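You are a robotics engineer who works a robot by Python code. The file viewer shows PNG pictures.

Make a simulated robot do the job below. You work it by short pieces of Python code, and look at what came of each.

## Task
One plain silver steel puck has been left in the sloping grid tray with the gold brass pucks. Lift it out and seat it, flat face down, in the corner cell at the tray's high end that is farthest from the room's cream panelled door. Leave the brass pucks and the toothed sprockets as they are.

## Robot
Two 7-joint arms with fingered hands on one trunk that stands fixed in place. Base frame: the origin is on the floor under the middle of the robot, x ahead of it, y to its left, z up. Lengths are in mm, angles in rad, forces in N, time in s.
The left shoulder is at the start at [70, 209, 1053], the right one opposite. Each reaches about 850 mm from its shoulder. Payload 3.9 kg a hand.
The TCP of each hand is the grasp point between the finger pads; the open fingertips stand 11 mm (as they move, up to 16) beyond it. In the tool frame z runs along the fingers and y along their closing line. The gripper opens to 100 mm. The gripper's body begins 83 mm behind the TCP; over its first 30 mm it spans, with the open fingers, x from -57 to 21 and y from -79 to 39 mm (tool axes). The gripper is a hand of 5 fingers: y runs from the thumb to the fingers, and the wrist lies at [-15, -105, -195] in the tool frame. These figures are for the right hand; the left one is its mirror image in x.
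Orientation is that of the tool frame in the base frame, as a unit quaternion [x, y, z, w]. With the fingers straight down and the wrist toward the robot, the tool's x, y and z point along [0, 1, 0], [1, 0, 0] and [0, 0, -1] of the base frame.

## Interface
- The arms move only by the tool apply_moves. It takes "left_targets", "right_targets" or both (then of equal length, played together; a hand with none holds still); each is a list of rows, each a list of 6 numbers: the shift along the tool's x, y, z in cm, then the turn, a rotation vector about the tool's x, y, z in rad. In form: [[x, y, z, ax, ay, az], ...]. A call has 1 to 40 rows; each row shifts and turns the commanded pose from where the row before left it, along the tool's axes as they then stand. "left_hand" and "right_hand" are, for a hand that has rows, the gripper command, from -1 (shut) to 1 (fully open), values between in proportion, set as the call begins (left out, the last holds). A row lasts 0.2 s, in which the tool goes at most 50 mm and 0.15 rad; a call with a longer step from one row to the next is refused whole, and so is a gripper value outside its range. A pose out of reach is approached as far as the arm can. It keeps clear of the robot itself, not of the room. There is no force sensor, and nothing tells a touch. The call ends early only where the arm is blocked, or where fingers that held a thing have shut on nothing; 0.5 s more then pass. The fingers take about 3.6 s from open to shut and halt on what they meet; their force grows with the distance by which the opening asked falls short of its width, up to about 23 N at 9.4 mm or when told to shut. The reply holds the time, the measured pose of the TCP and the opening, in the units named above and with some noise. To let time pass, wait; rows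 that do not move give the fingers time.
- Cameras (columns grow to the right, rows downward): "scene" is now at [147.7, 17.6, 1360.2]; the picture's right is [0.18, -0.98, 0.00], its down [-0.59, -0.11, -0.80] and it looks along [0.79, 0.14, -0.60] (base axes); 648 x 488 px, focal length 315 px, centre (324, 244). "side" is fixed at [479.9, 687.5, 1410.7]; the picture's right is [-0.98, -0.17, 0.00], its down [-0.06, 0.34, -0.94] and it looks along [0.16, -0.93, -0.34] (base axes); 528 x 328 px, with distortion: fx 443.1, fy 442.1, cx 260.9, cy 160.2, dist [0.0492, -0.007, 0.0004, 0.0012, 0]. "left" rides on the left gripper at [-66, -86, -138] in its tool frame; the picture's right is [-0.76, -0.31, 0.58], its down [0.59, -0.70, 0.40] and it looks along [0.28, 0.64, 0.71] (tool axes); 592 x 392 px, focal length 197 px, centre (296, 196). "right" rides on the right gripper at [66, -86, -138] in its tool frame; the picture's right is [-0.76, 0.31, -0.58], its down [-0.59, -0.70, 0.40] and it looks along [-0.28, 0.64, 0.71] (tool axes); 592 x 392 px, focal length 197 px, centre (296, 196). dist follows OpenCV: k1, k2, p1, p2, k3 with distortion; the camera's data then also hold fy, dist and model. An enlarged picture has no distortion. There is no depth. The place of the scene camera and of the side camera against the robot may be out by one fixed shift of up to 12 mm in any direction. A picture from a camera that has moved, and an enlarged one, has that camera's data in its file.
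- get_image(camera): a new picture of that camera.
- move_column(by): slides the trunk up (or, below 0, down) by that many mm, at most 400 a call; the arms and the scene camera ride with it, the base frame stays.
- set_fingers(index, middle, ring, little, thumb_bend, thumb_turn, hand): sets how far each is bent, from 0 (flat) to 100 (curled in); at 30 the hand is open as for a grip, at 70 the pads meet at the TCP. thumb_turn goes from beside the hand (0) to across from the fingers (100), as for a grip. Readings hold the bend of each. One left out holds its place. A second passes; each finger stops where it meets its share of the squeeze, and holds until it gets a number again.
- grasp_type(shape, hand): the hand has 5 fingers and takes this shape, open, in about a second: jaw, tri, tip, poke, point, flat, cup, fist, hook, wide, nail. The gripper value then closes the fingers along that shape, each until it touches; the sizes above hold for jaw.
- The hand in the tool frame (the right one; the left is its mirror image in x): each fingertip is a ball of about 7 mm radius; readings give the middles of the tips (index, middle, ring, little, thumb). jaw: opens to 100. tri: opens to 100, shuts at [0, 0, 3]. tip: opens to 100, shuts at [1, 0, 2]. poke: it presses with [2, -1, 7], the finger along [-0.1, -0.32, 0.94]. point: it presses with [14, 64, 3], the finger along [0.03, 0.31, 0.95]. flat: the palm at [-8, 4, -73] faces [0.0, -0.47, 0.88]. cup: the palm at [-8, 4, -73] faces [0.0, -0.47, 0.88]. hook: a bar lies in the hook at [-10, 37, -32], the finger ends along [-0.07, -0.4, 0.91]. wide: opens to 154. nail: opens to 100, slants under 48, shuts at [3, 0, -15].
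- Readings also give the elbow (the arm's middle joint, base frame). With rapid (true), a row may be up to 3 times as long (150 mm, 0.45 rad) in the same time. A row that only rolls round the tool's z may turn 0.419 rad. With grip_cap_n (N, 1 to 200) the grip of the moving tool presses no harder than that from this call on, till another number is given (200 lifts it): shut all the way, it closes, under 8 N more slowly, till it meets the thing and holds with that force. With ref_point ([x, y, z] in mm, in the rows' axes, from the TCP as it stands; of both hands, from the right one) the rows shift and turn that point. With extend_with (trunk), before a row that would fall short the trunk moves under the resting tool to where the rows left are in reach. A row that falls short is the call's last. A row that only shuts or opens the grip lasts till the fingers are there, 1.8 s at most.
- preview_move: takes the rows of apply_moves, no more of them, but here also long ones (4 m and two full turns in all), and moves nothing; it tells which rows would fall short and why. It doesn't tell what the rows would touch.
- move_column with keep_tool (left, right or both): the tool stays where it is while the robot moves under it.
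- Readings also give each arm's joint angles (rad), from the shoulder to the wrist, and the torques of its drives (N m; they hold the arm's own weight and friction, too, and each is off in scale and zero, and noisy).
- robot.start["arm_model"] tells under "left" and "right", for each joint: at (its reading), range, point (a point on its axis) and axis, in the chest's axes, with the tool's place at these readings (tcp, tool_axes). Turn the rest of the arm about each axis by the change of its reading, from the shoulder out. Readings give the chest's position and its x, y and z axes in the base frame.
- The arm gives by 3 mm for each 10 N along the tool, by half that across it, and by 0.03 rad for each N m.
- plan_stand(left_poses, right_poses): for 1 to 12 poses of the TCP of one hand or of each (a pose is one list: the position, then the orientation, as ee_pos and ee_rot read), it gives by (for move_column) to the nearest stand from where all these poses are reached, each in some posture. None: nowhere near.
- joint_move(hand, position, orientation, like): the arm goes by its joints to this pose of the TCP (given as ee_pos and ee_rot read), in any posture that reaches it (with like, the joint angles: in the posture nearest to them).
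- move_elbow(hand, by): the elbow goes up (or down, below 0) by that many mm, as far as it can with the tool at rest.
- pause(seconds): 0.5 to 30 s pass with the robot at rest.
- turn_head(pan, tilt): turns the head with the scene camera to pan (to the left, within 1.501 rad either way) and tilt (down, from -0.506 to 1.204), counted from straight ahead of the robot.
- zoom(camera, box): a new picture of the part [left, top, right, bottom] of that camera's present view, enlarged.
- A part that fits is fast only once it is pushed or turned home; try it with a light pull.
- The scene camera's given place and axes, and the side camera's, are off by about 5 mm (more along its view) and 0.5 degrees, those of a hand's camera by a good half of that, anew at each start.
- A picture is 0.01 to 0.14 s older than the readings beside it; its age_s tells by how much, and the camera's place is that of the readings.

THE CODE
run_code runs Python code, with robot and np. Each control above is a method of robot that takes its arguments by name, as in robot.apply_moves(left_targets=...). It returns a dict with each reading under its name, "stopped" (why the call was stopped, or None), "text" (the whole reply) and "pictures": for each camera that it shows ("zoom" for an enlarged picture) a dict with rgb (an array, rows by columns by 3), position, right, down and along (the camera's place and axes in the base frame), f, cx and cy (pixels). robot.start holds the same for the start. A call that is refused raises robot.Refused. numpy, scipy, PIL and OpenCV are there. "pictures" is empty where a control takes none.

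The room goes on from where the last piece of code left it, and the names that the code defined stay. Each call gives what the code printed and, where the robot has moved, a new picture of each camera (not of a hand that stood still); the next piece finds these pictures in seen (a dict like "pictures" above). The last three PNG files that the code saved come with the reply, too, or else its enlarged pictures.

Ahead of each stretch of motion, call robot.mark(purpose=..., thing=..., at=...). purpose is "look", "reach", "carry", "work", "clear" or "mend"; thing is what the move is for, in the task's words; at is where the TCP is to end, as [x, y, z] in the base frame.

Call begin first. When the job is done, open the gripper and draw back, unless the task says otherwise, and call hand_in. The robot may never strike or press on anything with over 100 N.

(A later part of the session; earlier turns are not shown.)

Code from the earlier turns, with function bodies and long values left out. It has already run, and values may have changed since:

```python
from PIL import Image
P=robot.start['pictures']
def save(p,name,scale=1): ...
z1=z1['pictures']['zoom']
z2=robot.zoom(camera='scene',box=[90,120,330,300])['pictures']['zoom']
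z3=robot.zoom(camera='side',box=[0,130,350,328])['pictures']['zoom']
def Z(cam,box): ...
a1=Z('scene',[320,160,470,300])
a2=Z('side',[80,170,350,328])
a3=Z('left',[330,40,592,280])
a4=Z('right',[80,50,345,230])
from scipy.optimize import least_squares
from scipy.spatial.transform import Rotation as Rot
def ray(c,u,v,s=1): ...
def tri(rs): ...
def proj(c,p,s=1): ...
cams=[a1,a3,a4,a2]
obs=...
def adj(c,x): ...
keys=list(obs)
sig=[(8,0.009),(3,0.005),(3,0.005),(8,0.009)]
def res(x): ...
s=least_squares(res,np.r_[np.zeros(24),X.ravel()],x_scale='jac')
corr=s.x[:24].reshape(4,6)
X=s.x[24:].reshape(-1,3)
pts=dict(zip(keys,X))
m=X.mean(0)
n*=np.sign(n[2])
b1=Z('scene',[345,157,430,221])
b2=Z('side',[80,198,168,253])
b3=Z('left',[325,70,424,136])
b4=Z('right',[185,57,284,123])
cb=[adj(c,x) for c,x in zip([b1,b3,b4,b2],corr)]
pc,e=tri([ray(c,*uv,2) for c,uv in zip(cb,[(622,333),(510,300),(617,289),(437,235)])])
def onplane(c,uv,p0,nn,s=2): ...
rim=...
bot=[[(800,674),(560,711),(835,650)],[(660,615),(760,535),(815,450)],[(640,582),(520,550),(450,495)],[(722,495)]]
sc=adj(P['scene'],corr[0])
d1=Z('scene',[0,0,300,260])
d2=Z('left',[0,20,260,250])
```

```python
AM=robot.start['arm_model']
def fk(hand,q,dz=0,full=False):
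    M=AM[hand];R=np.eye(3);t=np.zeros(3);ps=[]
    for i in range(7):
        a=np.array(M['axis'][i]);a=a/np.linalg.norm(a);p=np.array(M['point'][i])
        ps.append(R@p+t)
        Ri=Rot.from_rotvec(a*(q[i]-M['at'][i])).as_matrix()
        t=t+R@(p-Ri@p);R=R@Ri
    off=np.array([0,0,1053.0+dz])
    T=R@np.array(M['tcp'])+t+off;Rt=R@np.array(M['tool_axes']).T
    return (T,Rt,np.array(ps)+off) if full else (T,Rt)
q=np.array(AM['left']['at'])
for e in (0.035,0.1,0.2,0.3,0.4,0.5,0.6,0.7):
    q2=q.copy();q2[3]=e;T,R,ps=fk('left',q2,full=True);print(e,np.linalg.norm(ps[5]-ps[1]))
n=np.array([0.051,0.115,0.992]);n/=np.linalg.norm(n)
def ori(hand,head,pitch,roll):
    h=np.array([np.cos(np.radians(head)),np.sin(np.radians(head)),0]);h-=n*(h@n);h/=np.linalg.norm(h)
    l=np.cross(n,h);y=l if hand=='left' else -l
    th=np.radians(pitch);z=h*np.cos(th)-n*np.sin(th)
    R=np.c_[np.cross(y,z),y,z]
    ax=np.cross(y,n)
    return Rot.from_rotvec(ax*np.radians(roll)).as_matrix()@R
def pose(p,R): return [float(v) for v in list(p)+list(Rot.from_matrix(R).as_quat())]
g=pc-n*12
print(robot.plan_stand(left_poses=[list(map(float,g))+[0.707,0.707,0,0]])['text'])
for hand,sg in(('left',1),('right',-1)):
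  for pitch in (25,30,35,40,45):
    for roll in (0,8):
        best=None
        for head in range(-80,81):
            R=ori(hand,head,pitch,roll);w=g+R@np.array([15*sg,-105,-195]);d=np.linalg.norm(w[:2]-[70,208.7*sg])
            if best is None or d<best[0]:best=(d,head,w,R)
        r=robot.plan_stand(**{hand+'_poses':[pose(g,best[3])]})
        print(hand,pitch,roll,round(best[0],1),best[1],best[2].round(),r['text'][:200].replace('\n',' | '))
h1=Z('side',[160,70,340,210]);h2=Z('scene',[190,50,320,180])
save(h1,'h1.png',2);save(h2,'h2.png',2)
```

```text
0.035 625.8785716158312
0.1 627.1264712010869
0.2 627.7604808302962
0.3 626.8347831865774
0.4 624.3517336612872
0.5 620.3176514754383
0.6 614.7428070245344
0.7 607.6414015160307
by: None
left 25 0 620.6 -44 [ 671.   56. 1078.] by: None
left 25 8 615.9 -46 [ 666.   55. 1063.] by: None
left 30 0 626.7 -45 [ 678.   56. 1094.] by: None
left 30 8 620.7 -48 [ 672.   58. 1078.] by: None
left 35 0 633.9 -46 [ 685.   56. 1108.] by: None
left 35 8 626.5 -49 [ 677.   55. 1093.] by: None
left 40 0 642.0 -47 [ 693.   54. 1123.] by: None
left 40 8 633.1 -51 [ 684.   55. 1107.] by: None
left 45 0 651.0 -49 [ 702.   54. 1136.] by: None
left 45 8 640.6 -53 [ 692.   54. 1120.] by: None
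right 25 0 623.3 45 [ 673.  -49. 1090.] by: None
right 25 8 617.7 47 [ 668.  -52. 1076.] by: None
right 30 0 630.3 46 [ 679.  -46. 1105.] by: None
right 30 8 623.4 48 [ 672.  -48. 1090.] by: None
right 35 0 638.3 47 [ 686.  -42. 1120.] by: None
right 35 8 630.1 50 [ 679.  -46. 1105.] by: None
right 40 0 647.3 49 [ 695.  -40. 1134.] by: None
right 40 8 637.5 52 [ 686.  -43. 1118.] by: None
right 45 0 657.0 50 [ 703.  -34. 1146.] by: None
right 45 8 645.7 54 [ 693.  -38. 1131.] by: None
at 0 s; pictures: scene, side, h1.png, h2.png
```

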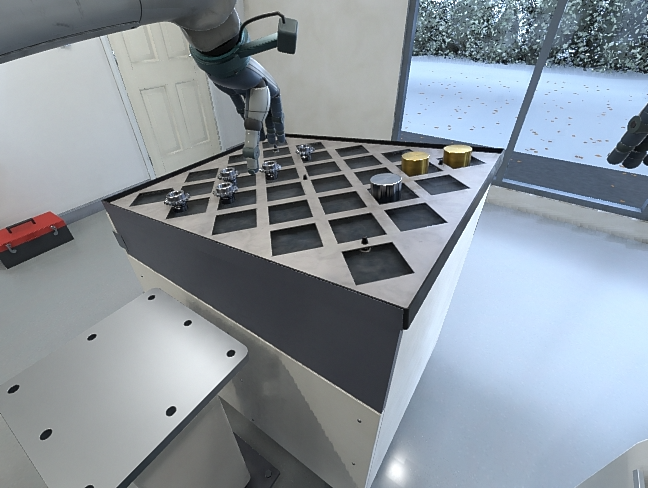

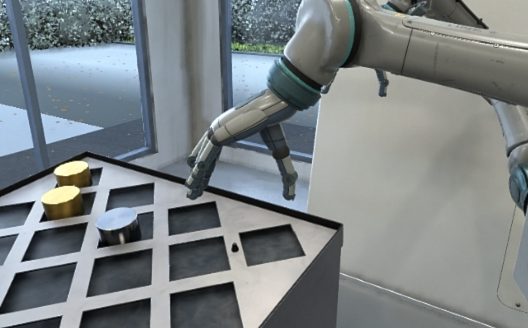

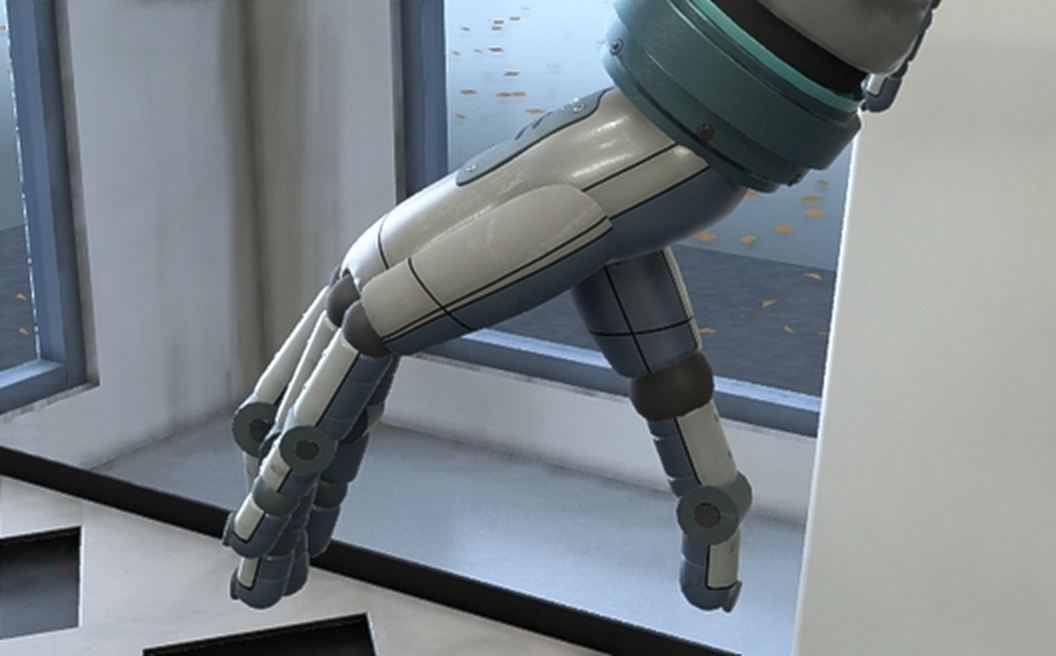

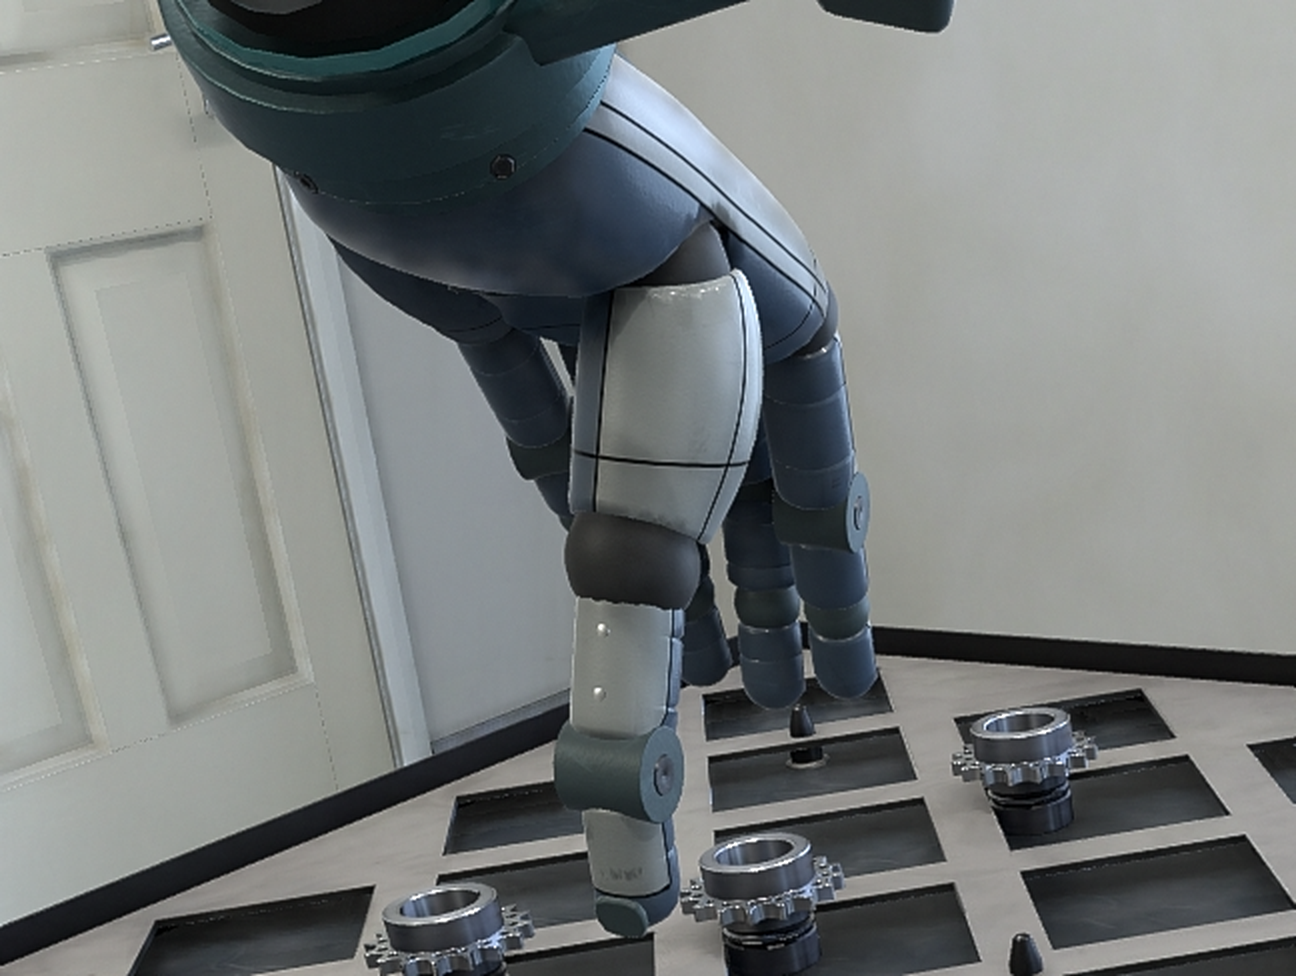

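```python
S=robot.start
def cur(r,hand): return np.array(r[hand+'_ee_pos'],float),Rot.from_quat(r[hand+'_ee_rot']).as_matrix()
def row(p0,R0,p1,R1): return [float(v) for v in list(R0.T@(p1-p0)/10)+list(Rot.from_matrix(R0.T@R1).as_rotvec())]
pL,RL=cur(S,'left');pR,RR=cur(S,'right')
rad=np.r_[g[:2]-[70,208.7],0];rad/=np.linalg.norm(rad)
R=ori('left',-45,25,0)
for back in (0,5,10,15,20,30,40,60,80):
    p=g-rad*back
    print(back,robot.plan_stand(left_poses=[pose(p,R)])['text'],'||',robot.preview_move(left_targets=[row(pL,RL,p,R)])['text'])
```

```text
0 by: None || every row is in reach
left fingertips at the last pose, as now bent (base frame): [[913.0, 34.0, 1005.0], [911.0, 36.0, 987.0], [903.0, 42.0, 973.0], [882.0, 57.0, 968.0], [833.0, -47.0, 1011.0]]
5 by: None || every row is in reach
left fingertips at the last pose, as now bent (base frame): [[908.0, 35.0, 1005.0], [906.0, 37.0, 987.0], [898.0, 44.0, 973.0], [877.0, 58.0, 968.0], [829.0, -45.0, 1011.0]]
10 by: None || every row is in reach
left fingertips at the last pose, as now bent (base frame): [[903.0, 36.0, 1005.0], [901.0, 38.0, 987.0], [894.0, 45.0, 973.0], [872.0, 59.0, 968.0], [824.0, -44.0, 1012.0]]
15 by: None || every row is in reach
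left fingertips at the last pose, as now bent (base frame): [[898.0, 38.0, 1005.0], [896.0, 39.0, 987.0], [889.0, 46.0, 973.0], [868.0, 61.0, 968.0], [819.0, -43.0, 1011.0]]
20 by: None || every row is in reach
left fingertips at the last pose, as now bent (base frame): [[894.0, 39.0, 1005.0], [892.0, 41.0, 987.0], [884.0, 47.0, 973.0], [863.0, 62.0, 968.0], [814.0, -41.0, 1011.0]]
30 by: 0.0 || every row is in reach
left fingertips at the last pose, as now bent (base frame): [[884.0, 41.0, 1005.0], [882.0, 43.0, 987.0], [874.0, 50.0, 973.0], [853.0, 64.0, 968.0], [804.0, -39.0, 1011.0]]
40 by: 0.0 || every row is in reach
left fingertips at the last pose, as now bent (base frame): [[874.0, 44.0, 1005.0], [872.0, 46.0, 987.0], [865.0, 53.0, 973.0], [843.0, 67.0, 968.0], [795.0, -36.0, 1011.0]]
60 by: 0.0 || every row is in reach
left fingertips at the last pose, as now bent (base frame): [[855.0, 49.0, 1005.0], [853.0, 51.0, 987.0], [845.0, 58.0, 973.0], [824.0, 72.0, 968.0], [775.0, -31.0, 1011.0]]
80 by: 0.0 || every row is in reach
left fingertips at the last pose, as now bent (base frame): [[836.0, 54.0, 1005.0], [834.0, 56.0, 987.0], [826.0, 63.0, 973.0], [805.0, 77.0, 968.0], [756.0, -26.0, 1011.0]]
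at 0 s; pictures: scene, side
```

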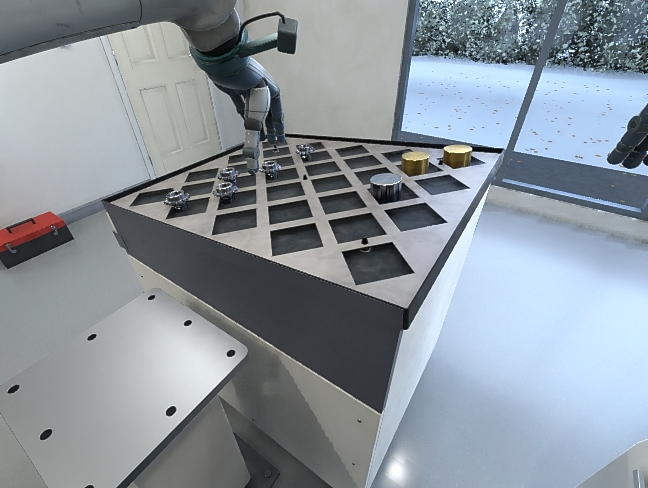

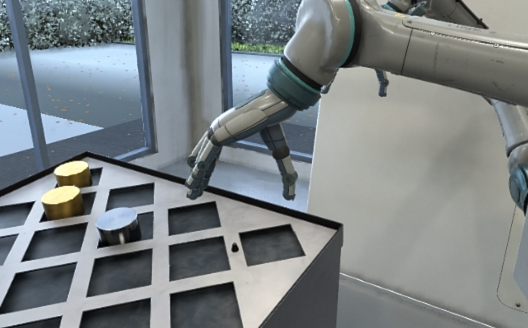

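```python
for pitch,roll,head in ((28,0,-45),(30,0,-45),(33,0,-46),(35,0,-46),(40,0,-47),(30,8,-48),(35,8,-49),(40,8,-51),(45,8,-53)):
    R=ori('left',head,pitch,roll);w=g+R@np.array([15,-105,-195])
    print(pitch,roll,np.linalg.norm(w-[70,208.7,1053]).round(1),robot.preview_move(left_targets=[row(pL,RL,g,R)])['text'])
ch1=adj(h1,corr[3]);ch2=adj(h2,corr[0])
tips=np.array(S['left_fingertips'])
print(proj(ch1,pL+tips@RL.T,2).round());print(proj(ch2,pL+tips@RL.T,2).round())
def tl(c,uv,x): return (RL.T@(onplane(c,uv,pL+RL[:,0]*x,RL[:,0])-pL)).round(1)
for nm,uv,x in(('little tip',(252,533),43),('little DIP',(275,495),44),('little PIP',(307,449),52),('little MCP',(368,328),47),('ring tip',(258,585),28),('ring PIP',(258,430),36),('ring MCP',(345,298),28),('thumb tip',(707,585),0),('thumb IP',(707,515),9),('thumb MCP',(672,388),0),('flange low',(765,192),25),('flange',(705,132),50)):
    print(nm,tl(ch1,uv,x))
for nm,u1,u2 in(('thumb tip',(707,585),(634,895)),('thumb MCP',(672,388),(632,560)),('ring tip',(258,585),(700,655)),('little PIP',(312,440),(545,445))):
    p,e=tri([ray(ch1,*u1,2),ray(ch2,*u2,2)]);print(nm,(RL.T@(p-pL)).round(1),e)
```

```text
28 0 625.1 every row is in reach
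left fingertips at the last pose, as now bent (base frame): [[913.0, 34.0, 1004.0], [910.0, 36.0, 987.0], [902.0, 43.0, 974.0], [881.0, 58.0, 970.0], [833.0, -46.0, 1011.0]]
30 0 628.0 every row is in reach
left fingertips at the last pose, as now bent (base frame): [[913.0, 33.0, 1004.0], [910.0, 36.0, 987.0], [902.0, 44.0, 974.0], [881.0, 59.0, 971.0], [833.0, -46.0, 1011.0]]
33 0 632.8 left hand would fall short: row 1 (row 1: the arm is stretched; short by 5.0 mm and 0.017 rad; no clear posture reaches the last pose from here; with extend_with the robot looks for a place from which the rows are in reach)
left fingertips at the last pose, as now bent (base frame): [[914.0, 33.0, 1004.0], [910.0, 36.0, 987.0], [902.0, 44.0, 975.0], [881.0, 60.0, 973.0], [832.0, -46.0, 1011.0]]
35 0 636.3 left hand would fall short: row 1 (row 1: the arm is stretched; short by 11.0 mm and 0.035 rad; no clear posture reaches the last pose from here; with extend_with the robot looks for a place from which the rows are in reach)
left fingertips at the last pose, as now bent (base frame): [[914.0, 32.0, 1004.0], [910.0, 36.0, 988.0], [901.0, 45.0, 975.0], [880.0, 61.0, 974.0], [832.0, -46.0, 1011.0]]
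40 0 645.8 left hand would fall short: row 1 (row 1: the arm is stretched; short by 29.0 mm and 0.087 rad; no clear posture reaches the last pose from here; with extend_with the robot looks for a place from which the rows are in reach)
left fingertips at the last pose, as now bent (base frame): [[915.0, 31.0, 1004.0], [910.0, 37.0, 988.0], [901.0, 46.0, 977.0], [880.0, 62.0, 978.0], [832.0, -45.0, 1011.0]]
30 8 621.2 every row is in reach
left fingertips at the last pose, as now bent (base frame): [[915.0, 31.0, 1012.0], [914.0, 36.0, 995.0], [907.0, 45.0, 982.0], [887.0, 61.0, 978.0], [831.0, -45.0, 1003.0]]
35 8 627.8 every row is in reach
left fingertips at the last pose, as now bent (base frame): [[915.0, 30.0, 1012.0], [914.0, 36.0, 996.0], [906.0, 46.0, 983.0], [886.0, 63.0, 982.0], [830.0, -44.0, 1003.0]]
40 8 635.5 left hand would fall short: row 1 (row 1: the arm is stretched; short by 12.0 mm and 0.035 rad; no clear posture reaches the last pose from here; with extend_with the robot looks for a place from which the rows are in reach)
left fingertips at the last pose, as now bent (base frame): [[917.0, 28.0, 1012.0], [914.0, 35.0, 996.0], [907.0, 46.0, 985.0], [887.0, 64.0, 985.0], [829.0, -42.0, 1002.0]]
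45 8 644.1 left hand would fall short: row 1 (row 1: the arm is stretched; short by 27.0 mm and 0.07 rad; no clear posture reaches the last pose from here; with extend_with the robot looks for a place from which the rows are in reach)
left fingertips at the last pose, as now bent (base frame): [[918.0, 27.0, 1012.0], [915.0, 35.0, 996.0], [907.0, 47.0, 986.0], [889.0, 65.0, 989.0], [828.0, -41.0, 1002.0]]
[[308. 542.]
 [278. 579.]
 [257. 591.]
 [250. 541.]
 [712. 593.]]
[[840. 672.]
 [770. 680.]
 [697. 657.]
 [615. 562.]
 [629. 896.]]
little tip [ 43.   53.2 -23.3]
little DIP [ 44.   46.4 -34.5]
little PIP [ 52.   35.  -50.6]
little MCP [ 47.   20.2 -80.5]
ring tip [28.  57.7 -1.9]
ring PIP [ 36.   52.7 -48.5]
ring MCP [ 28.   31.2 -81.8]
thumb tip [  0.  -57.5   1.1]
thumb IP [  9.  -57.9 -22.8]
thumb MCP [  0.  -47.  -53.8]
flange low [  25.   -71.2 -112.6]
flange [  50.   -59.5 -131.7]
thumb tip [ -1.2 -57.8   2.6] [1.0, 1.0]
thumb MCP [ -4.  -46.4 -52.5] [0.1, 0.1]
ring tip [26.8 58.  -0.9] [0.4, 0.4]
little PIP [ 45.5  35.5 -49.8] [0.7, 0.7]
at 0 s; pictures: scene, side
```

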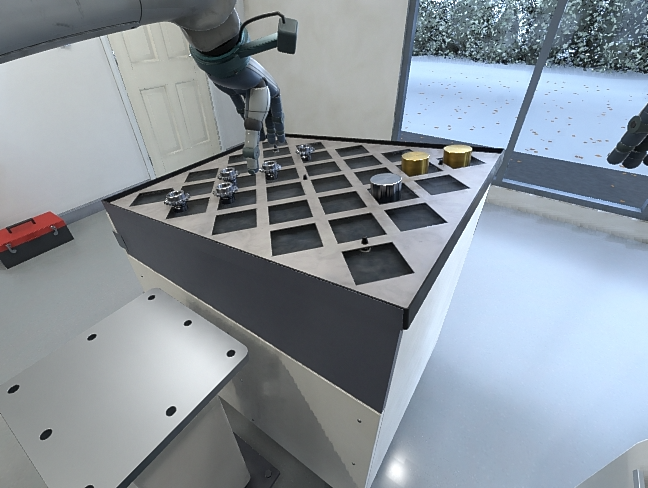

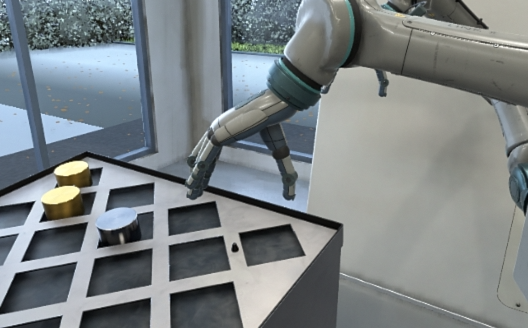

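```python
ca=[adj(c,x) for c,x in zip(cams,corr)]
Tc=np.mean([pts['T_'+a] for a in('TL','TR','BR','BL')],0)
m0=Tc.copy()
def hgt(p): return (np.asarray(p)-m0)@n
print('puck top h',hgt(pc))
pin,e=tri([ray(c,*uv,2) for c,uv in zip(ca,[(437,535),(686,459),(366,277),(602,324)])]);print('pin',pin,hgt(pin),e)
c0=[adj(P[k],x) for k,x in zip(('scene','left','right','side'),corr)]
rc,e=tri([ray(ca[2],155,648,2),ray(ca[3],1026,247,2),ray(adj(z1,corr[0]),316,461,1)]);print('rim corner',rc,hgt(rc),e)
rc2,e=tri([ray(ca[2],1140,315,2),ray(adj(z3,corr[3]),129,59,1),ray(adj(z1,corr[0]),555,70,1)]);print('rim corner far',rc2,hgt(rc2),e)
rl=onplane(adj(z2,corr[0]),(31,218),rc,n,1);print('rim left',rl, onplane(ca[0],(0,778),rc,n),onplane(ca[3],(697,654),rc,n))
print('pedestal',tri([ray(c0[0],231,353),ray(c0[1],380,334)]),tri([ray(c0[0],151,297),ray(c0[1],281,325)]))
print('sprockets',[onplane(c0[0],uv,m0+n*30,n,1).round() for uv in((305,149),(271,166),(229,173),(226,188),(177,197))])
uu=(pts['T_TL']+pts['T_TR']-pts['T_BL']-pts['T_BR']);uu-=n*(uu@n);uu/=np.linalg.norm(uu);vv=np.cross(n,uu);print(uu,vv)
HM={'index':([-6,44.5,2.5],7),'middle':([11,44.5,6],7),'thumb':([0,-44.5,4.5],7),'thumb open':([0,-58,3],8),'thumbIP':([0,-58,-23],12),'mid open':([11,57,4],7),
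'ringPIP':([28,66,-63],11),'ringtip':([28,102,-30],7),'litMCP':([47,20,-80.5],11),'litPIP':([47,50,-64],11),'littip':([48,85,-44],7),'palm':([45,-20,-100],13),'flange':([45,-62,-122],8)}
for pitch,roll,head,H in((30,3,-46,23),(32,5,-47,22),(31,6,-47,21.5),(33,8,-49,21)):
    R=ori('left',head,pitch,roll)
    cc=R@(0.5*np.array(HM['thumb'][0])+0.25*np.array(HM['index'][0])+0.25*np.array(HM['middle'][0]));cc-=n*(cc@n)
    G=pc-n*(hgt(pc)-H)-cc
    w=G+R@np.array([15,-105,-195])
    print(pitch,roll,G.round(1),'wrist',np.linalg.norm(w-[70,208.7,1053]).round(1),{k:round(float(hgt(G+R@np.array(v[0]))-v[1]),1) for k,v in HM.items()})
```

```text
puck top h 34.528306447997124
pin [ 637.661   29.924 1004.992] 14.032676237217693 [0.5, 1.8, 0.6, 0.8]
rim corner [ 453.85   -41.836 1023.138] 14.407020843198849 [0.8, 0.6, 1.0]
rim corner far [1124.727 -335.118 1021.733] 13.499496565758191 [1.7, 0.4, 1.4]
rim left [820.163 793.681 907.447] [ 526.456  124.421 1000.132] [562.624 209.784 988.377]
pedestal (array([510.581, 291.425, 749.664]), [0.6, 0.6]) (array([626.517, 561.491, 753.449]), [0.6, 0.6])
sprockets [array([1171.,  272.,  966.]), array([1013.,  341.,  966.]), array([965., 458., 955.]), array([851., 414., 966.]), array([800., 529., 955.])]
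[ 0.929  0.359 -0.089] [-0.366  0.926 -0.089]
30 3 [ 870.2   -1.5 1005.7] wrist 622.6 {'index': 22.3, 'middle': 5.8, 'thumb': 11.4, 'thumb open': 10.5, 'thumbIP': 19.4, 'mid open': 7.5, 'ringPIP': 22.7, 'ringtip': 12.1, 'litMCP': 12.6, 'litPIP': 5.9, 'littip': 0.9, 'palm': 20.0, 'flange': 33.8}
32 5 [ 870.2   -1.7 1004.7] wrist 623.6 {'index': 22.6, 'middle': 6.4, 'thumb': 8.7, 'thumb open': 7.4, 'thumbIP': 17.1, 'mid open': 8.6, 'ringPIP': 26.4, 'ringtip': 16.1, 'litMCP': 15.5, 'litPIP': 9.4, 'littip': 5.1, 'palm': 22.0, 'flange': 35.0}
31 6 [ 870.1   -1.8 1004.2] wrist 621.2 {'index': 23.0, 'middle': 6.7, 'thumb': 7.5, 'thumb open': 5.9, 'thumbIP': 15.2, 'mid open': 9.0, 'ringPIP': 25.8, 'ringtip': 16.7, 'litMCP': 13.8, 'litPIP': 8.4, 'littip': 5.0, 'palm': 19.3, 'flange': 31.1}
33 8 [ 870.1   -1.9 1003.8] wrist 622.1 {'index': 23.8, 'middle': 7.8, 'thumb': 5.4, 'thumb open': 3.3, 'thumbIP': 13.3, 'mid open': 10.6, 'ringPIP': 29.9, 'ringtip': 21.1, 'litMCP': 17.2, 'litPIP': 12.4, 'littip': 9.7, 'palm': 21.8, 'flange': 32.8}
at 0 s; pictures: none, as the robot has not moved
```

```python
from scipy.spatial.transform import Slerp
Rg=ori('left',-47,32,5)
cc=Rg@(0.5*np.array(HM['thumb'][0])+0.25*np.array(HM['index'][0])+0.25*np.array(HM['middle'][0]));cc-=n*(cc@n)
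G=pc-n*(hgt(pc)-22.5)-cc
hd=Rg[:,2]-n*(Rg[:,2]@n);hd=np.cross(Rg[:,1],n);hd/=np.linalg.norm(hd)
pre=G-hd*35+n*30
def bez(P,t):
    P=[np.array(p,float) for p in P]
    while len(P)>1:P=[a*(1-t)+b*t for a,b in zip(P[:-1],P[1:])]
    return P[0]
def path(P,R0,R1,N,ease=True):
    sl=Slerp([0,1],Rot.from_matrix([R0,R1]));out=[]
    for i in range(1,N+1):
        t=i/N
        if ease:t=0.5-0.5*np.cos(np.pi*t)
        out.append((bez(P,t),sl(min(1,t)).as_matrix()))
    return out
def rows(p0,R0,ps):
    o=[]
    for p,R in ps:o.append(row(p0,R0,p,R));p0,R0=p,R
    return o
def show(r):
    for k in ('t','stopped','left_ee_pos','left_ee_rot','left_width','left_bend','left_fingertips','left_joint angles','left_joint torques','left_elbow','chest position'):print(k,r.get(k))
ps=path([pL,pre-hd*50+n*70,pre],RL,Rg,18);rw=rows(pL,RL,ps)
print(hd,G,pre,np.max([np.linalg.norm(r[:3]) for r in rw]),np.max([np.linalg.norm(r[3:]) for r in rw]))
pv=robot.preview_move(left_targets=rw+rows(pre,Rg,path([pre,G],Rg,Rg,5)));print(pv['text'])
if pv['text'].startswith('every row'):
    robot.mark(purpose='reach',thing='silver steel puck',at=[float(v) for v in G])
    r=robot.set_fingers(ring=0,little=0,hand='left');show(r)
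    r=robot.apply_moves(left_targets=rw);show(r)
    cmd=ps[-1]
```

```text
[ 0.685 -0.727  0.049] [ 870.234   -1.675 1005.234] [ 847.776   27.205 1033.281] 3.328790883332668 0.1120958060280881
every row is in reach
left fingertips at the last pose, as now bent (base frame): [[912.0, 34.0, 1009.0], [910.0, 38.0, 992.0], [902.0, 47.0, 979.0], [882.0, 63.0, 977.0], [830.0, -43.0, 1006.0]]
t 1.3
stopped None
left_ee_pos [586.7, 186.7, 1179.0]
left_ee_rot [0.707, 0.707, 0.001, 0.0]
left_width 99.0
left_bend [30.0, 30.0, 7.0, 3.0, 8.0, 100.0]
left_fingertips [[-6.1, 54.6, 0.0], [11.2, 57.8, 3.9], [32.2, 86.2, -18.8], [52.7, 71.1, -35.6], [-0.1, -58.9, 3.4]]
left_joint angles [2.822, 0.473, 0.614, 1.374, -0.471, -1.351, 0.853]
left_joint torques [12.52, -2.21, 4.19, -5.6, -0.3, 0.6, -0.06]
left_elbow [173.4, 321.7, 1296.0]
chest position [-0.8, 0.7, 1053.3]
t 5.3
stopped None
left_ee_pos [847.4, 28.9, 1032.6]
left_ee_rot [0.335, 0.794, -0.214, 0.46]
left_width 99.0
left_bend [30.0, 30.0, 0.0, 0.0, 8.0, 100.0]
left_fingertips [[-6.1, 54.6, 0.0], [11.2, 57.8, 3.9], [33.8, 94.5, -26.9], [52.5, 73.3, -37.9], [-0.1, -58.9, 3.4]]
left_joint angles [2.129, -0.173, 0.12, 0.815, -0.487, -0.208, 1.887]
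left_joint torques [20.57, 1.32, -0.47, -7.2, -0.07, 1.06, -0.15]
left_elbow [326.3, 157.4, 1179.6]
chest position [-0.7, 0.8, 1053.2]
at 5 s; pictures: scene, left, side
```

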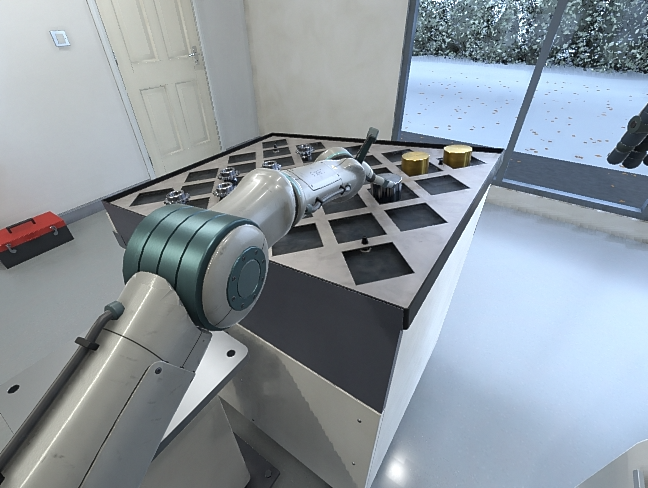

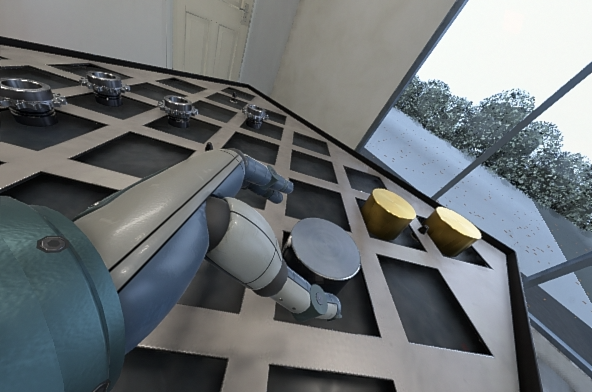

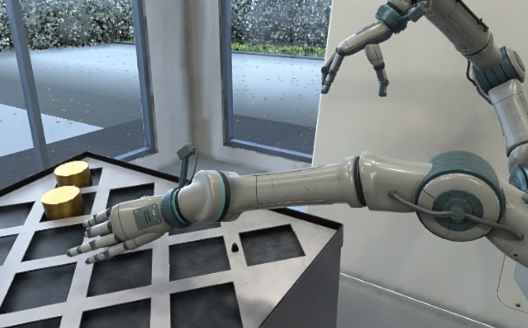

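```python
from PIL import ImageDraw
def adjh(c,Rnow,R0=RL,x=corr[1]):
    D=Rnow@R0.T
    return adj(c,np.r_[D@x[:3],D@x[3:]])
def circ(cn,nn,rad=37.5,N=36):
    a=np.cross(nn,[0,1,0]);a/=np.linalg.norm(a);b=np.cross(nn,a)
    return np.array([cn+rad*(a*np.cos(t)+b*np.sin(t)) for t in np.linspace(0,2*np.pi,N,endpoint=False)])
def over(c,name,sets,s=2):
    im=Image.fromarray(np.asarray(c['rgb']).astype(np.uint8));im=im.resize((im.width*s,im.height*s),Image.LANCZOS);d=ImageDraw.Draw(im)
    for Pn,col in sets:
        for u,v in proj(c,np.atleast_2d(Pn),s): d.ellipse([u-2,v-2,u+2,v+2],fill=col)
    im.save(name)
p1,R1=cur(r,'left')
e1=adjh(Z('left',[230,160,440,345]),R1)
e2=adj(Z('right',[160,25,290,125]),corr[2])
e3=adj(Z('side',[40,170,200,280]),corr[3])
Sc=np.array([[893.5,43.53,975.9],[799.54,7.09,985.03],[836.24,-85.5,993.7],[928.8,-49.8,984.7]])
tp=p1+np.array(r['left_fingertips'])@R1.T
for c,nm in((e1,'e1'),(e2,'e2'),(e3,'e3')): over(c,nm+'.png',[(circ(pc,n),'red'),(pc,'red'),(Sc,'lime'),(tp,'yellow')])
HM.update({'ring':([27.7,43,2],7),'ring open':([27.8,58,0],7),'littip':([52.5,73.3,-37.9],7),'litPIP':([49,46,-60],11)})
def grasp(pitch,roll,H):
    best=None
    for head in range(-60,-40):
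        R=ori('left',head,pitch,roll)
        cc=R@(0.5*np.array(HM['thumb'][0])+(np.array(HM['index'][0])+np.array(HM['middle'][0])+np.array(HM['ring'][0]))/6);cc-=n*(cc@n)
        G=pc-n*(hgt(pc)-H)-cc
        d=np.linalg.norm(G+R@np.array([15,-105,-195])-[70,208.7,1053])
        if best is None or d<best[0]:best=(d,head,G,R)
    return best
for a in((33,8,25.5),(34,10,24.5),(35,10,24.3),(36,12,22.5)):
    d,head,G_,R=grasp(*a)
    print(a,head,G_.round(1),round(d,1),{k:round(float(hgt(G_+R@np.array(v[0]))-v[1]),1) for k,v in HM.items()})
T_,R_,ps_=fk('left',r['left_joint angles'],full=True);print(T_,p1,np.linalg.norm(ps_[5]-ps_[1]),np.linalg.norm(p1+R1@np.array([15,-105,-195])-[70,208.7,1053]),Rot.from_matrix(R1@Rg.T).as_rotvec())
```

```text
(33, 8, 25.5) -49 [ 871.9   -3.5 1008.4] 624.5 {'index': 28.3, 'middle': 12.3, 'thumb': 9.9, 'thumb open': 7.8, 'thumbIP': 17.8, 'mid open': 15.1, 'ringPIP': 34.4, 'ringtip': 25.6, 'litMCP': 21.7, 'litPIP': 12.6, 'littip': 5.5, 'palm': 26.3, 'flange': 37.3, 'ring': 0.4, 'ring open': 3.5}
(34, 10, 24.5) -50 [ 871.8   -3.8 1007.4] 623.8 {'index': 28.7, 'middle': 12.9, 'thumb': 7.3, 'thumb open': 4.8, 'thumbIP': 15.1, 'mid open': 16.2, 'ringPIP': 36.8, 'ringtip': 28.9, 'litMCP': 22.9, 'litPIP': 14.5, 'littip': 8.2, 'palm': 26.4, 'flange': 36.2, 'ring': 1.3, 'ring open': 4.9}
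(35, 10, 24.3) -50 [ 871.8   -4.  1007.2] 625.2 {'index': 28.5, 'middle': 12.8, 'thumb': 7.0, 'thumb open': 4.5, 'thumbIP': 15.2, 'mid open': 16.1, 'ringPIP': 37.8, 'ringtip': 29.4, 'litMCP': 24.3, 'litPIP': 15.7, 'littip': 9.1, 'palm': 28.0, 'flange': 38.1, 'ring': 1.3, 'ring open': 4.9}
(36, 12, 22.5) -52 [ 871.6   -4.4 1005.5] 624.4 {'index': 28.1, 'middle': 12.6, 'thumb': 3.7, 'thumb open': 0.7, 'thumbIP': 11.7, 'mid open': 16.3, 'ringPIP': 39.3, 'ringtip': 31.8, 'litMCP': 24.7, 'litPIP': 16.8, 'littip': 11.0, 'palm': 27.2, 'flange': 36.1, 'ring': 1.4, 'ring open': 5.6}
[ 847.658   26.668 1033.08 ] [ 847.4   28.9 1032.6] 597.6212550796552 596.9060718662342 [-0.004  0.    -0.001]
at 5 s; pictures: e1.png, e2.png, e3.png
```

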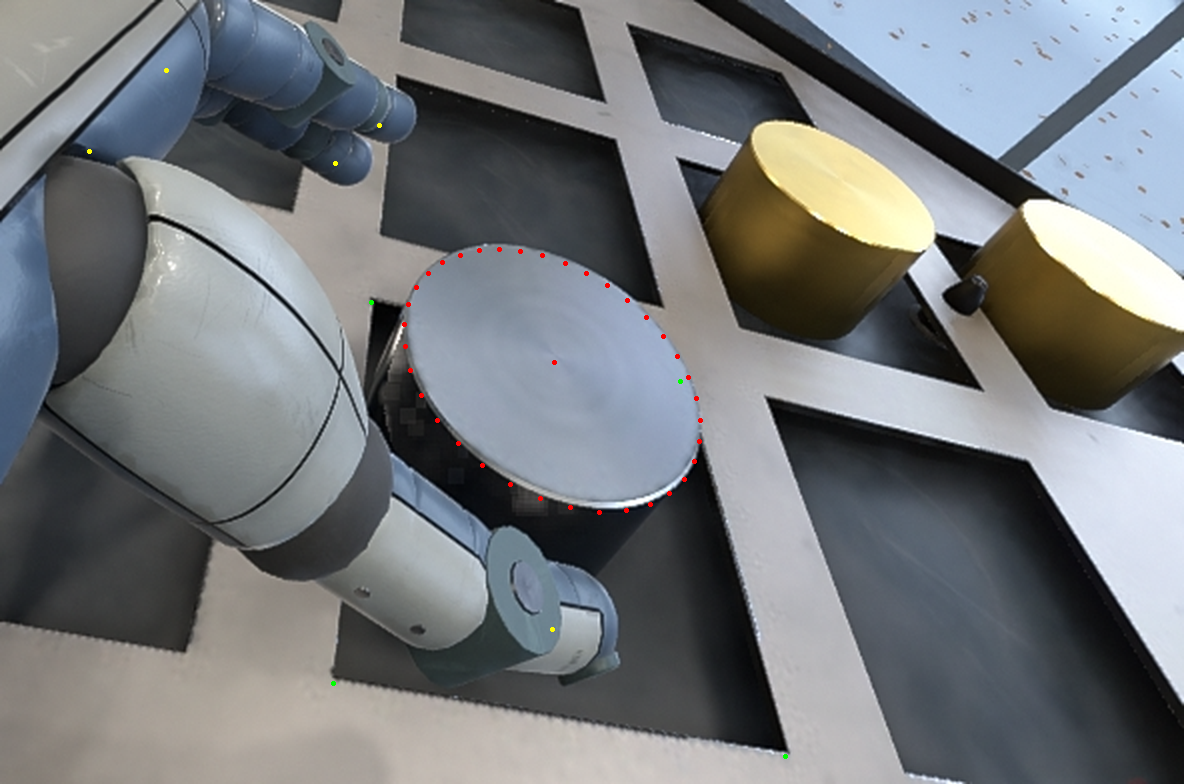

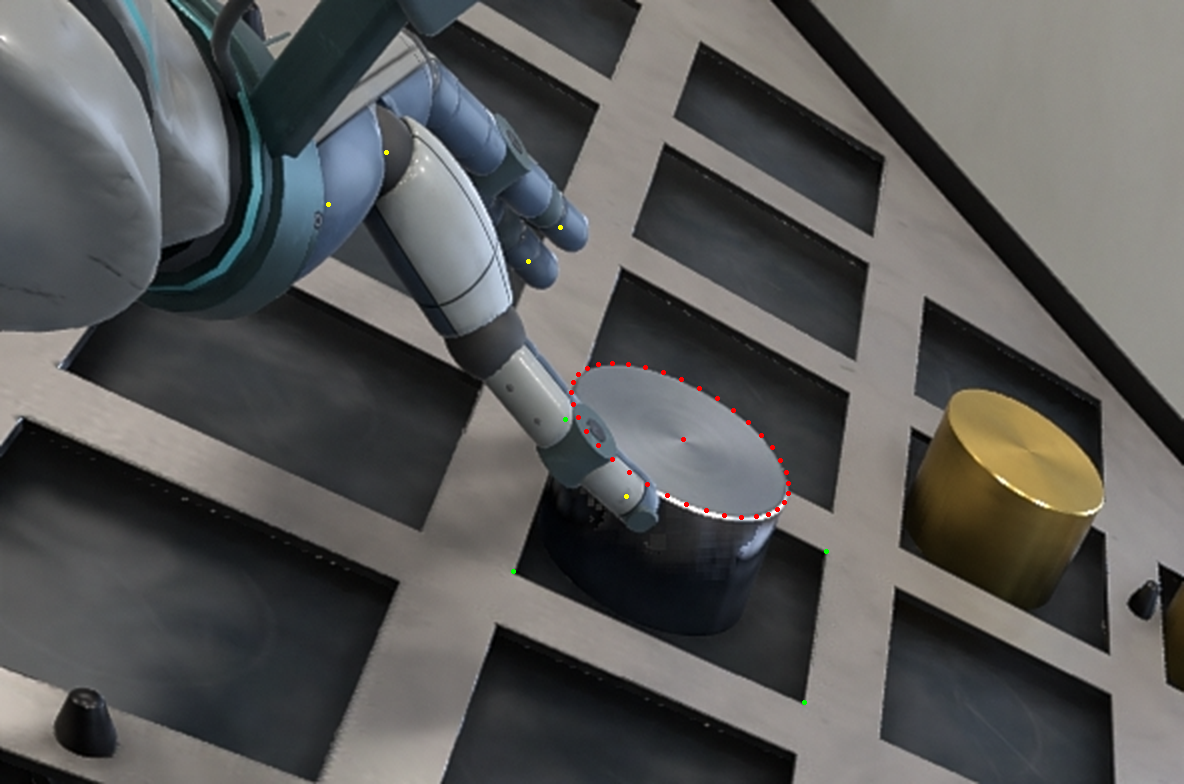

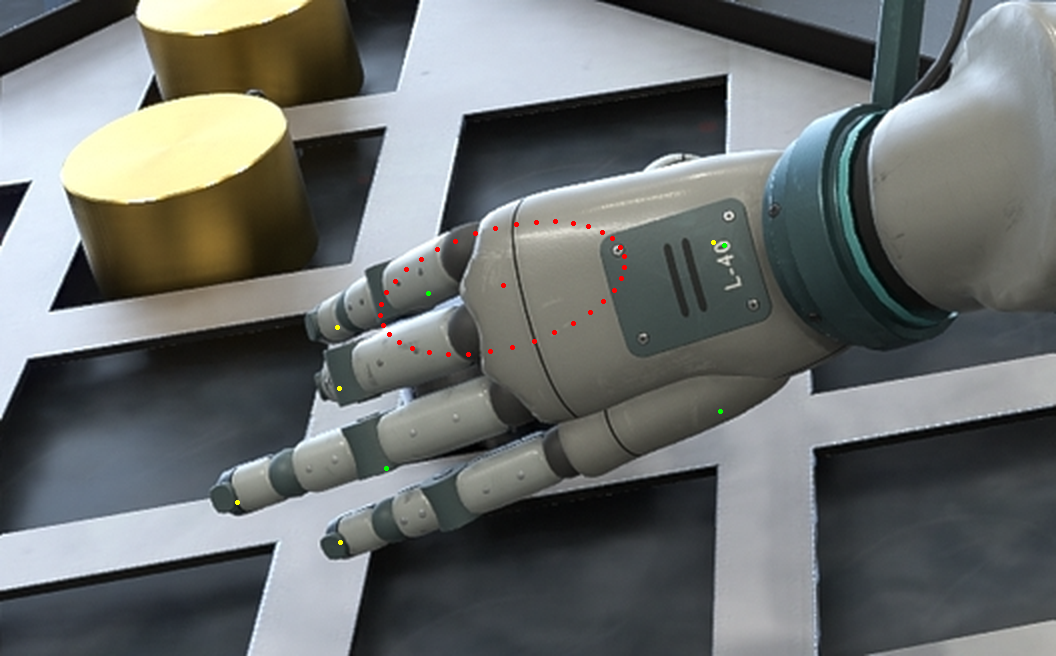

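```python
d,head,G,Rg=grasp(34.5,10,24.0);G=G-hd*0.7
ps=path([cmd[0],G-hd*8+n*14,G],cmd[1],Rg,7);rw=rows(*cmd,ps)
pv=robot.preview_move(left_targets=rw);print(d,G,pv['text'])
if pv['text'].startswith('every row'):
    robot.mark(purpose='reach',thing='silver steel puck',at=[float(v) for v in G])
    r=robot.apply_moves(left_targets=rw);show(r);cmd=ps[-1]
def tipinfo(r,c=None):
    c=pc if c is None else c
    p1,R1=cur(r,'left');tp=p1+np.array(r['left_fingertips'])@R1.T
    for nm,t in zip('IMRLT',tp):
        q=t-c;q=q-n*(q@n);print(nm,'h %.1f rad %.1f ang %.1f'%(hgt(t),np.linalg.norm(q),np.degrees(np.arctan2(q@vv,q@uu))))
    return p1,R1,tp
p1,R1,tp=tipinfo(r)
e1=adjh(Z('left',[190,130,390,335]),R1)
e2=adj(Z('right',[185,50,285,117]),corr[2])
e3=adj(Z('side',[50,190,170,275]),corr[3])
for c,nm in((e1,'e1'),(e2,'e2'),(e3,'e3')): over(c,nm+'.png',[(circ(pc,n),'red'),(pc,'red'),(Sc,'lime'),(tp,'yellow')])
```

```text
624.5016921682771 [ 871.292   -3.442 1006.896] every row is in reach
left fingertips at the last pose, as now bent (base frame): [[915.0, 29.0, 1015.0], [913.0, 36.0, 999.0], [917.0, 88.0, 998.0], [889.0, 90.0, 986.0], [829.0, -43.0, 1002.0]]
t 7.1
stopped None
left_ee_pos [872.8, -3.1, 1006.4]
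left_ee_rot [0.374, 0.786, -0.183, 0.457]
left_width 99.0
left_bend [30.0, 30.0, 0.0, 0.0, 8.0, 100.0]
left_fingertips [[-6.1, 54.6, 0.0], [11.2, 57.8, 3.9], [33.8, 94.5, -26.9], [52.5, 73.3, -37.9], [-0.1, -58.9, 3.4]]
left_joint angles [1.857, -0.215, 0.166, 0.414, -0.494, -0.339, 1.782]
left_joint torques [21.85, 0.61, -0.17, -7.06, -0.16, 1.09, -0.09]
left_elbow [346.8, 140.8, 1104.8]
chest position [-0.7, 0.7, 1053.2]
I h 37.7 rad 53.5 ang 15.7
M h 22.0 rad 59.5 ang 22.4
R h 26.8 rad 104.4 ang 42.6
L h 14.1 rad 97.8 ang 57.8
T h 12.0 rad 57.4 ang -158.2
at 7 s; pictures: scene, left, side, e1.png, e2.png, e3.png
```

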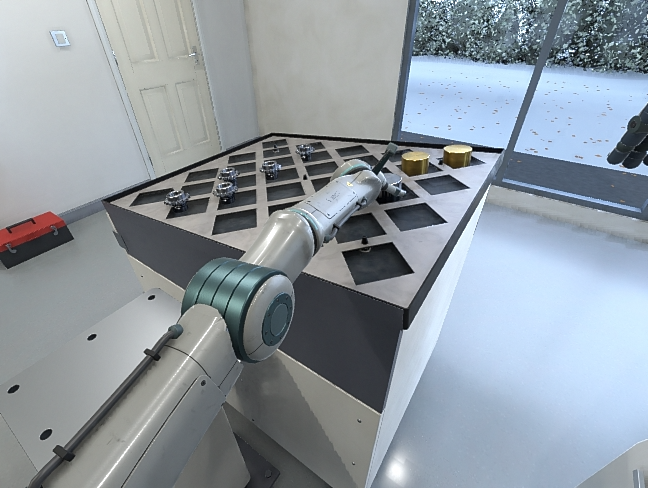

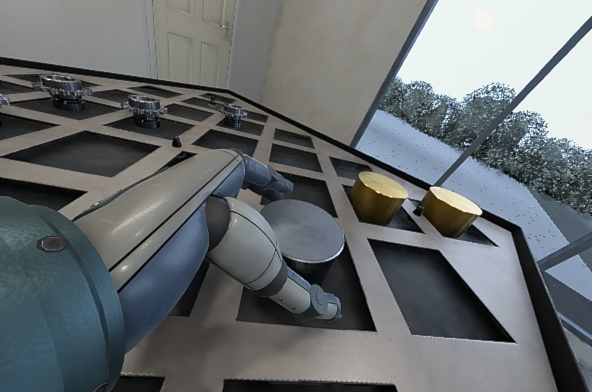

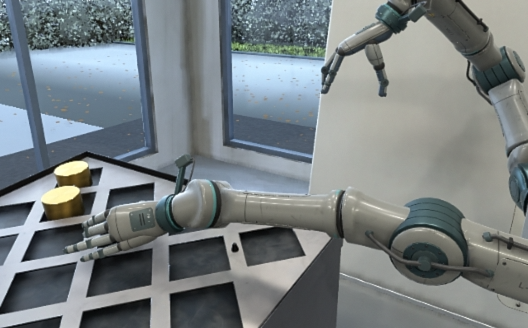

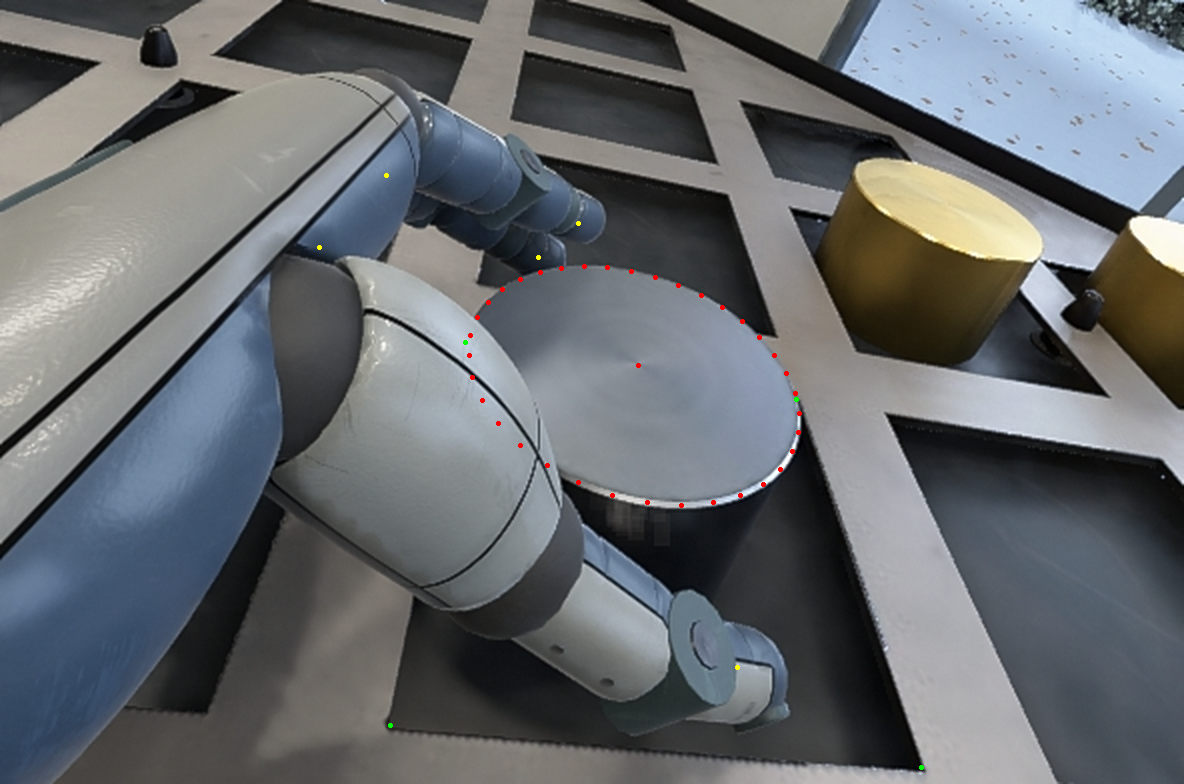

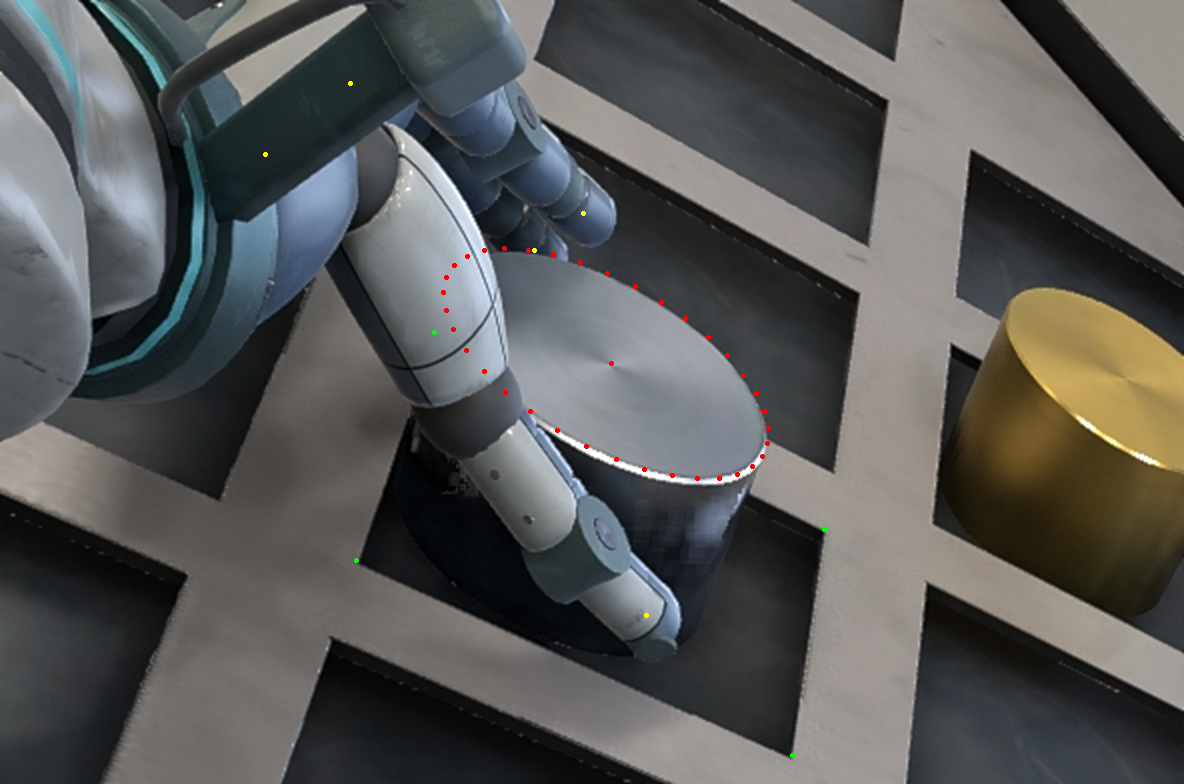

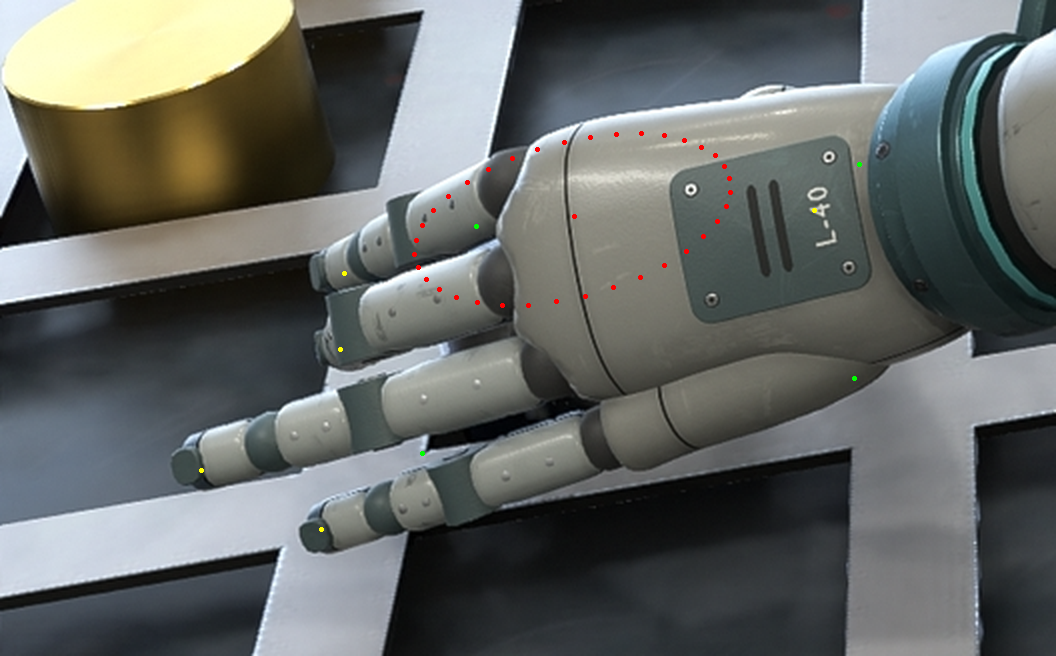

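```python
r=robot.set_fingers(index=60,middle=70,ring=70,thumb_bend=70,hand='left');print(r['text'])
p1,R1,tp=tipinfo(r)
def look3(r,c=None):
    c=pc if c is None else c
    p1,R1=cur(r,'left');tp=p1+np.array(r['left_fingertips'])@R1.T
    e1=adjh(Z('left',[190,130,390,335]),R1)
    e2=adj(Z('right',[185,50,285,117]),corr[2])
    e3=adj(Z('side',[50,190,170,275]),corr[3])
    for cam,nm in((e1,'e1'),(e2,'e2'),(e3,'e3')): over(cam,nm+'.png',[(circ(c,n),'red'),(c,'red'),(Sc,'lime'),(tp,'yellow')])
    return e1,e2,e3
e1,e2,e3=look3(r)
```

```text
t: 8.3
left_ee_pos: [872.2, -2.8, 1006.7]
left_ee_rot: [0.373, 0.787, -0.184, 0.456]
left_width: 72.3
left_shape: fingers
left_bend: [42.0, 43.0, 32.0, 0.0, 70.0, 98.0]
left_fingertips: [[-6.7, 43.3, 2.4], [12.4, 40.1, 6.1], [34.2, 55.3, 0.8], [52.5, 73.3, -37.9], [-2.5, -44.9, 8.0]]
left_joint angles: [1.855, -0.211, 0.171, 0.408, -0.492, -0.344, 1.777]
left_joint torques: [20.27, -1.36, 1.01, -6.44, 0.03, 0.8, -0.32]
left_elbow: [347.5, 143.7, 1101.6]
right_ee_pos: [446.6, -223.2, 1228.1]
right_ee_rot: [0.707, 0.707, 0.0, 0.0]
right_width: 100.0
right_shape: jaw
right_bend: [30.0, 30.0, 30.0, 30.0, 30.0, 98.0]
right_fingertips: [[6.0, 54.8, 0.0], [-11.0, 56.9, 3.8], [-27.5, 57.2, -0.8], [-43.4, 53.2, -20.1], [0.0, -58.0, 3.1]]
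right_joint angles: [2.96, 0.911, 0.997, 1.691, -0.525, -1.909, 1.265]
right_joint torques: [7.92, -5.82, 5.67, -5.4, -0.41, 0.2, 0.02]
right_elbow: [121.4, -420.1, 1242.8]
trunk travel left (down, up): [-694.0, 146.0]
chest position: [-0.5, 1.1, 1053.3]
chest axes: [[1.0, 0.0, -0.0004], [0.0, 1.0, -0.0004], [0.0004, 0.0004, 1.0]]
head pan, tilt: [0.178, 0.648]
I h 35.2 rad 42.5 ang 12.6
M h 17.0 rad 42.1 ang 23.0
R h 4.7 rad 62.5 ang 37.3
L h 14.2 rad 98.0 ang 58.3
T h 14.2 rad 44.3 ang -151.4
at 8 s; pictures: scene, left, side, e1.png, e2.png, e3.png
```

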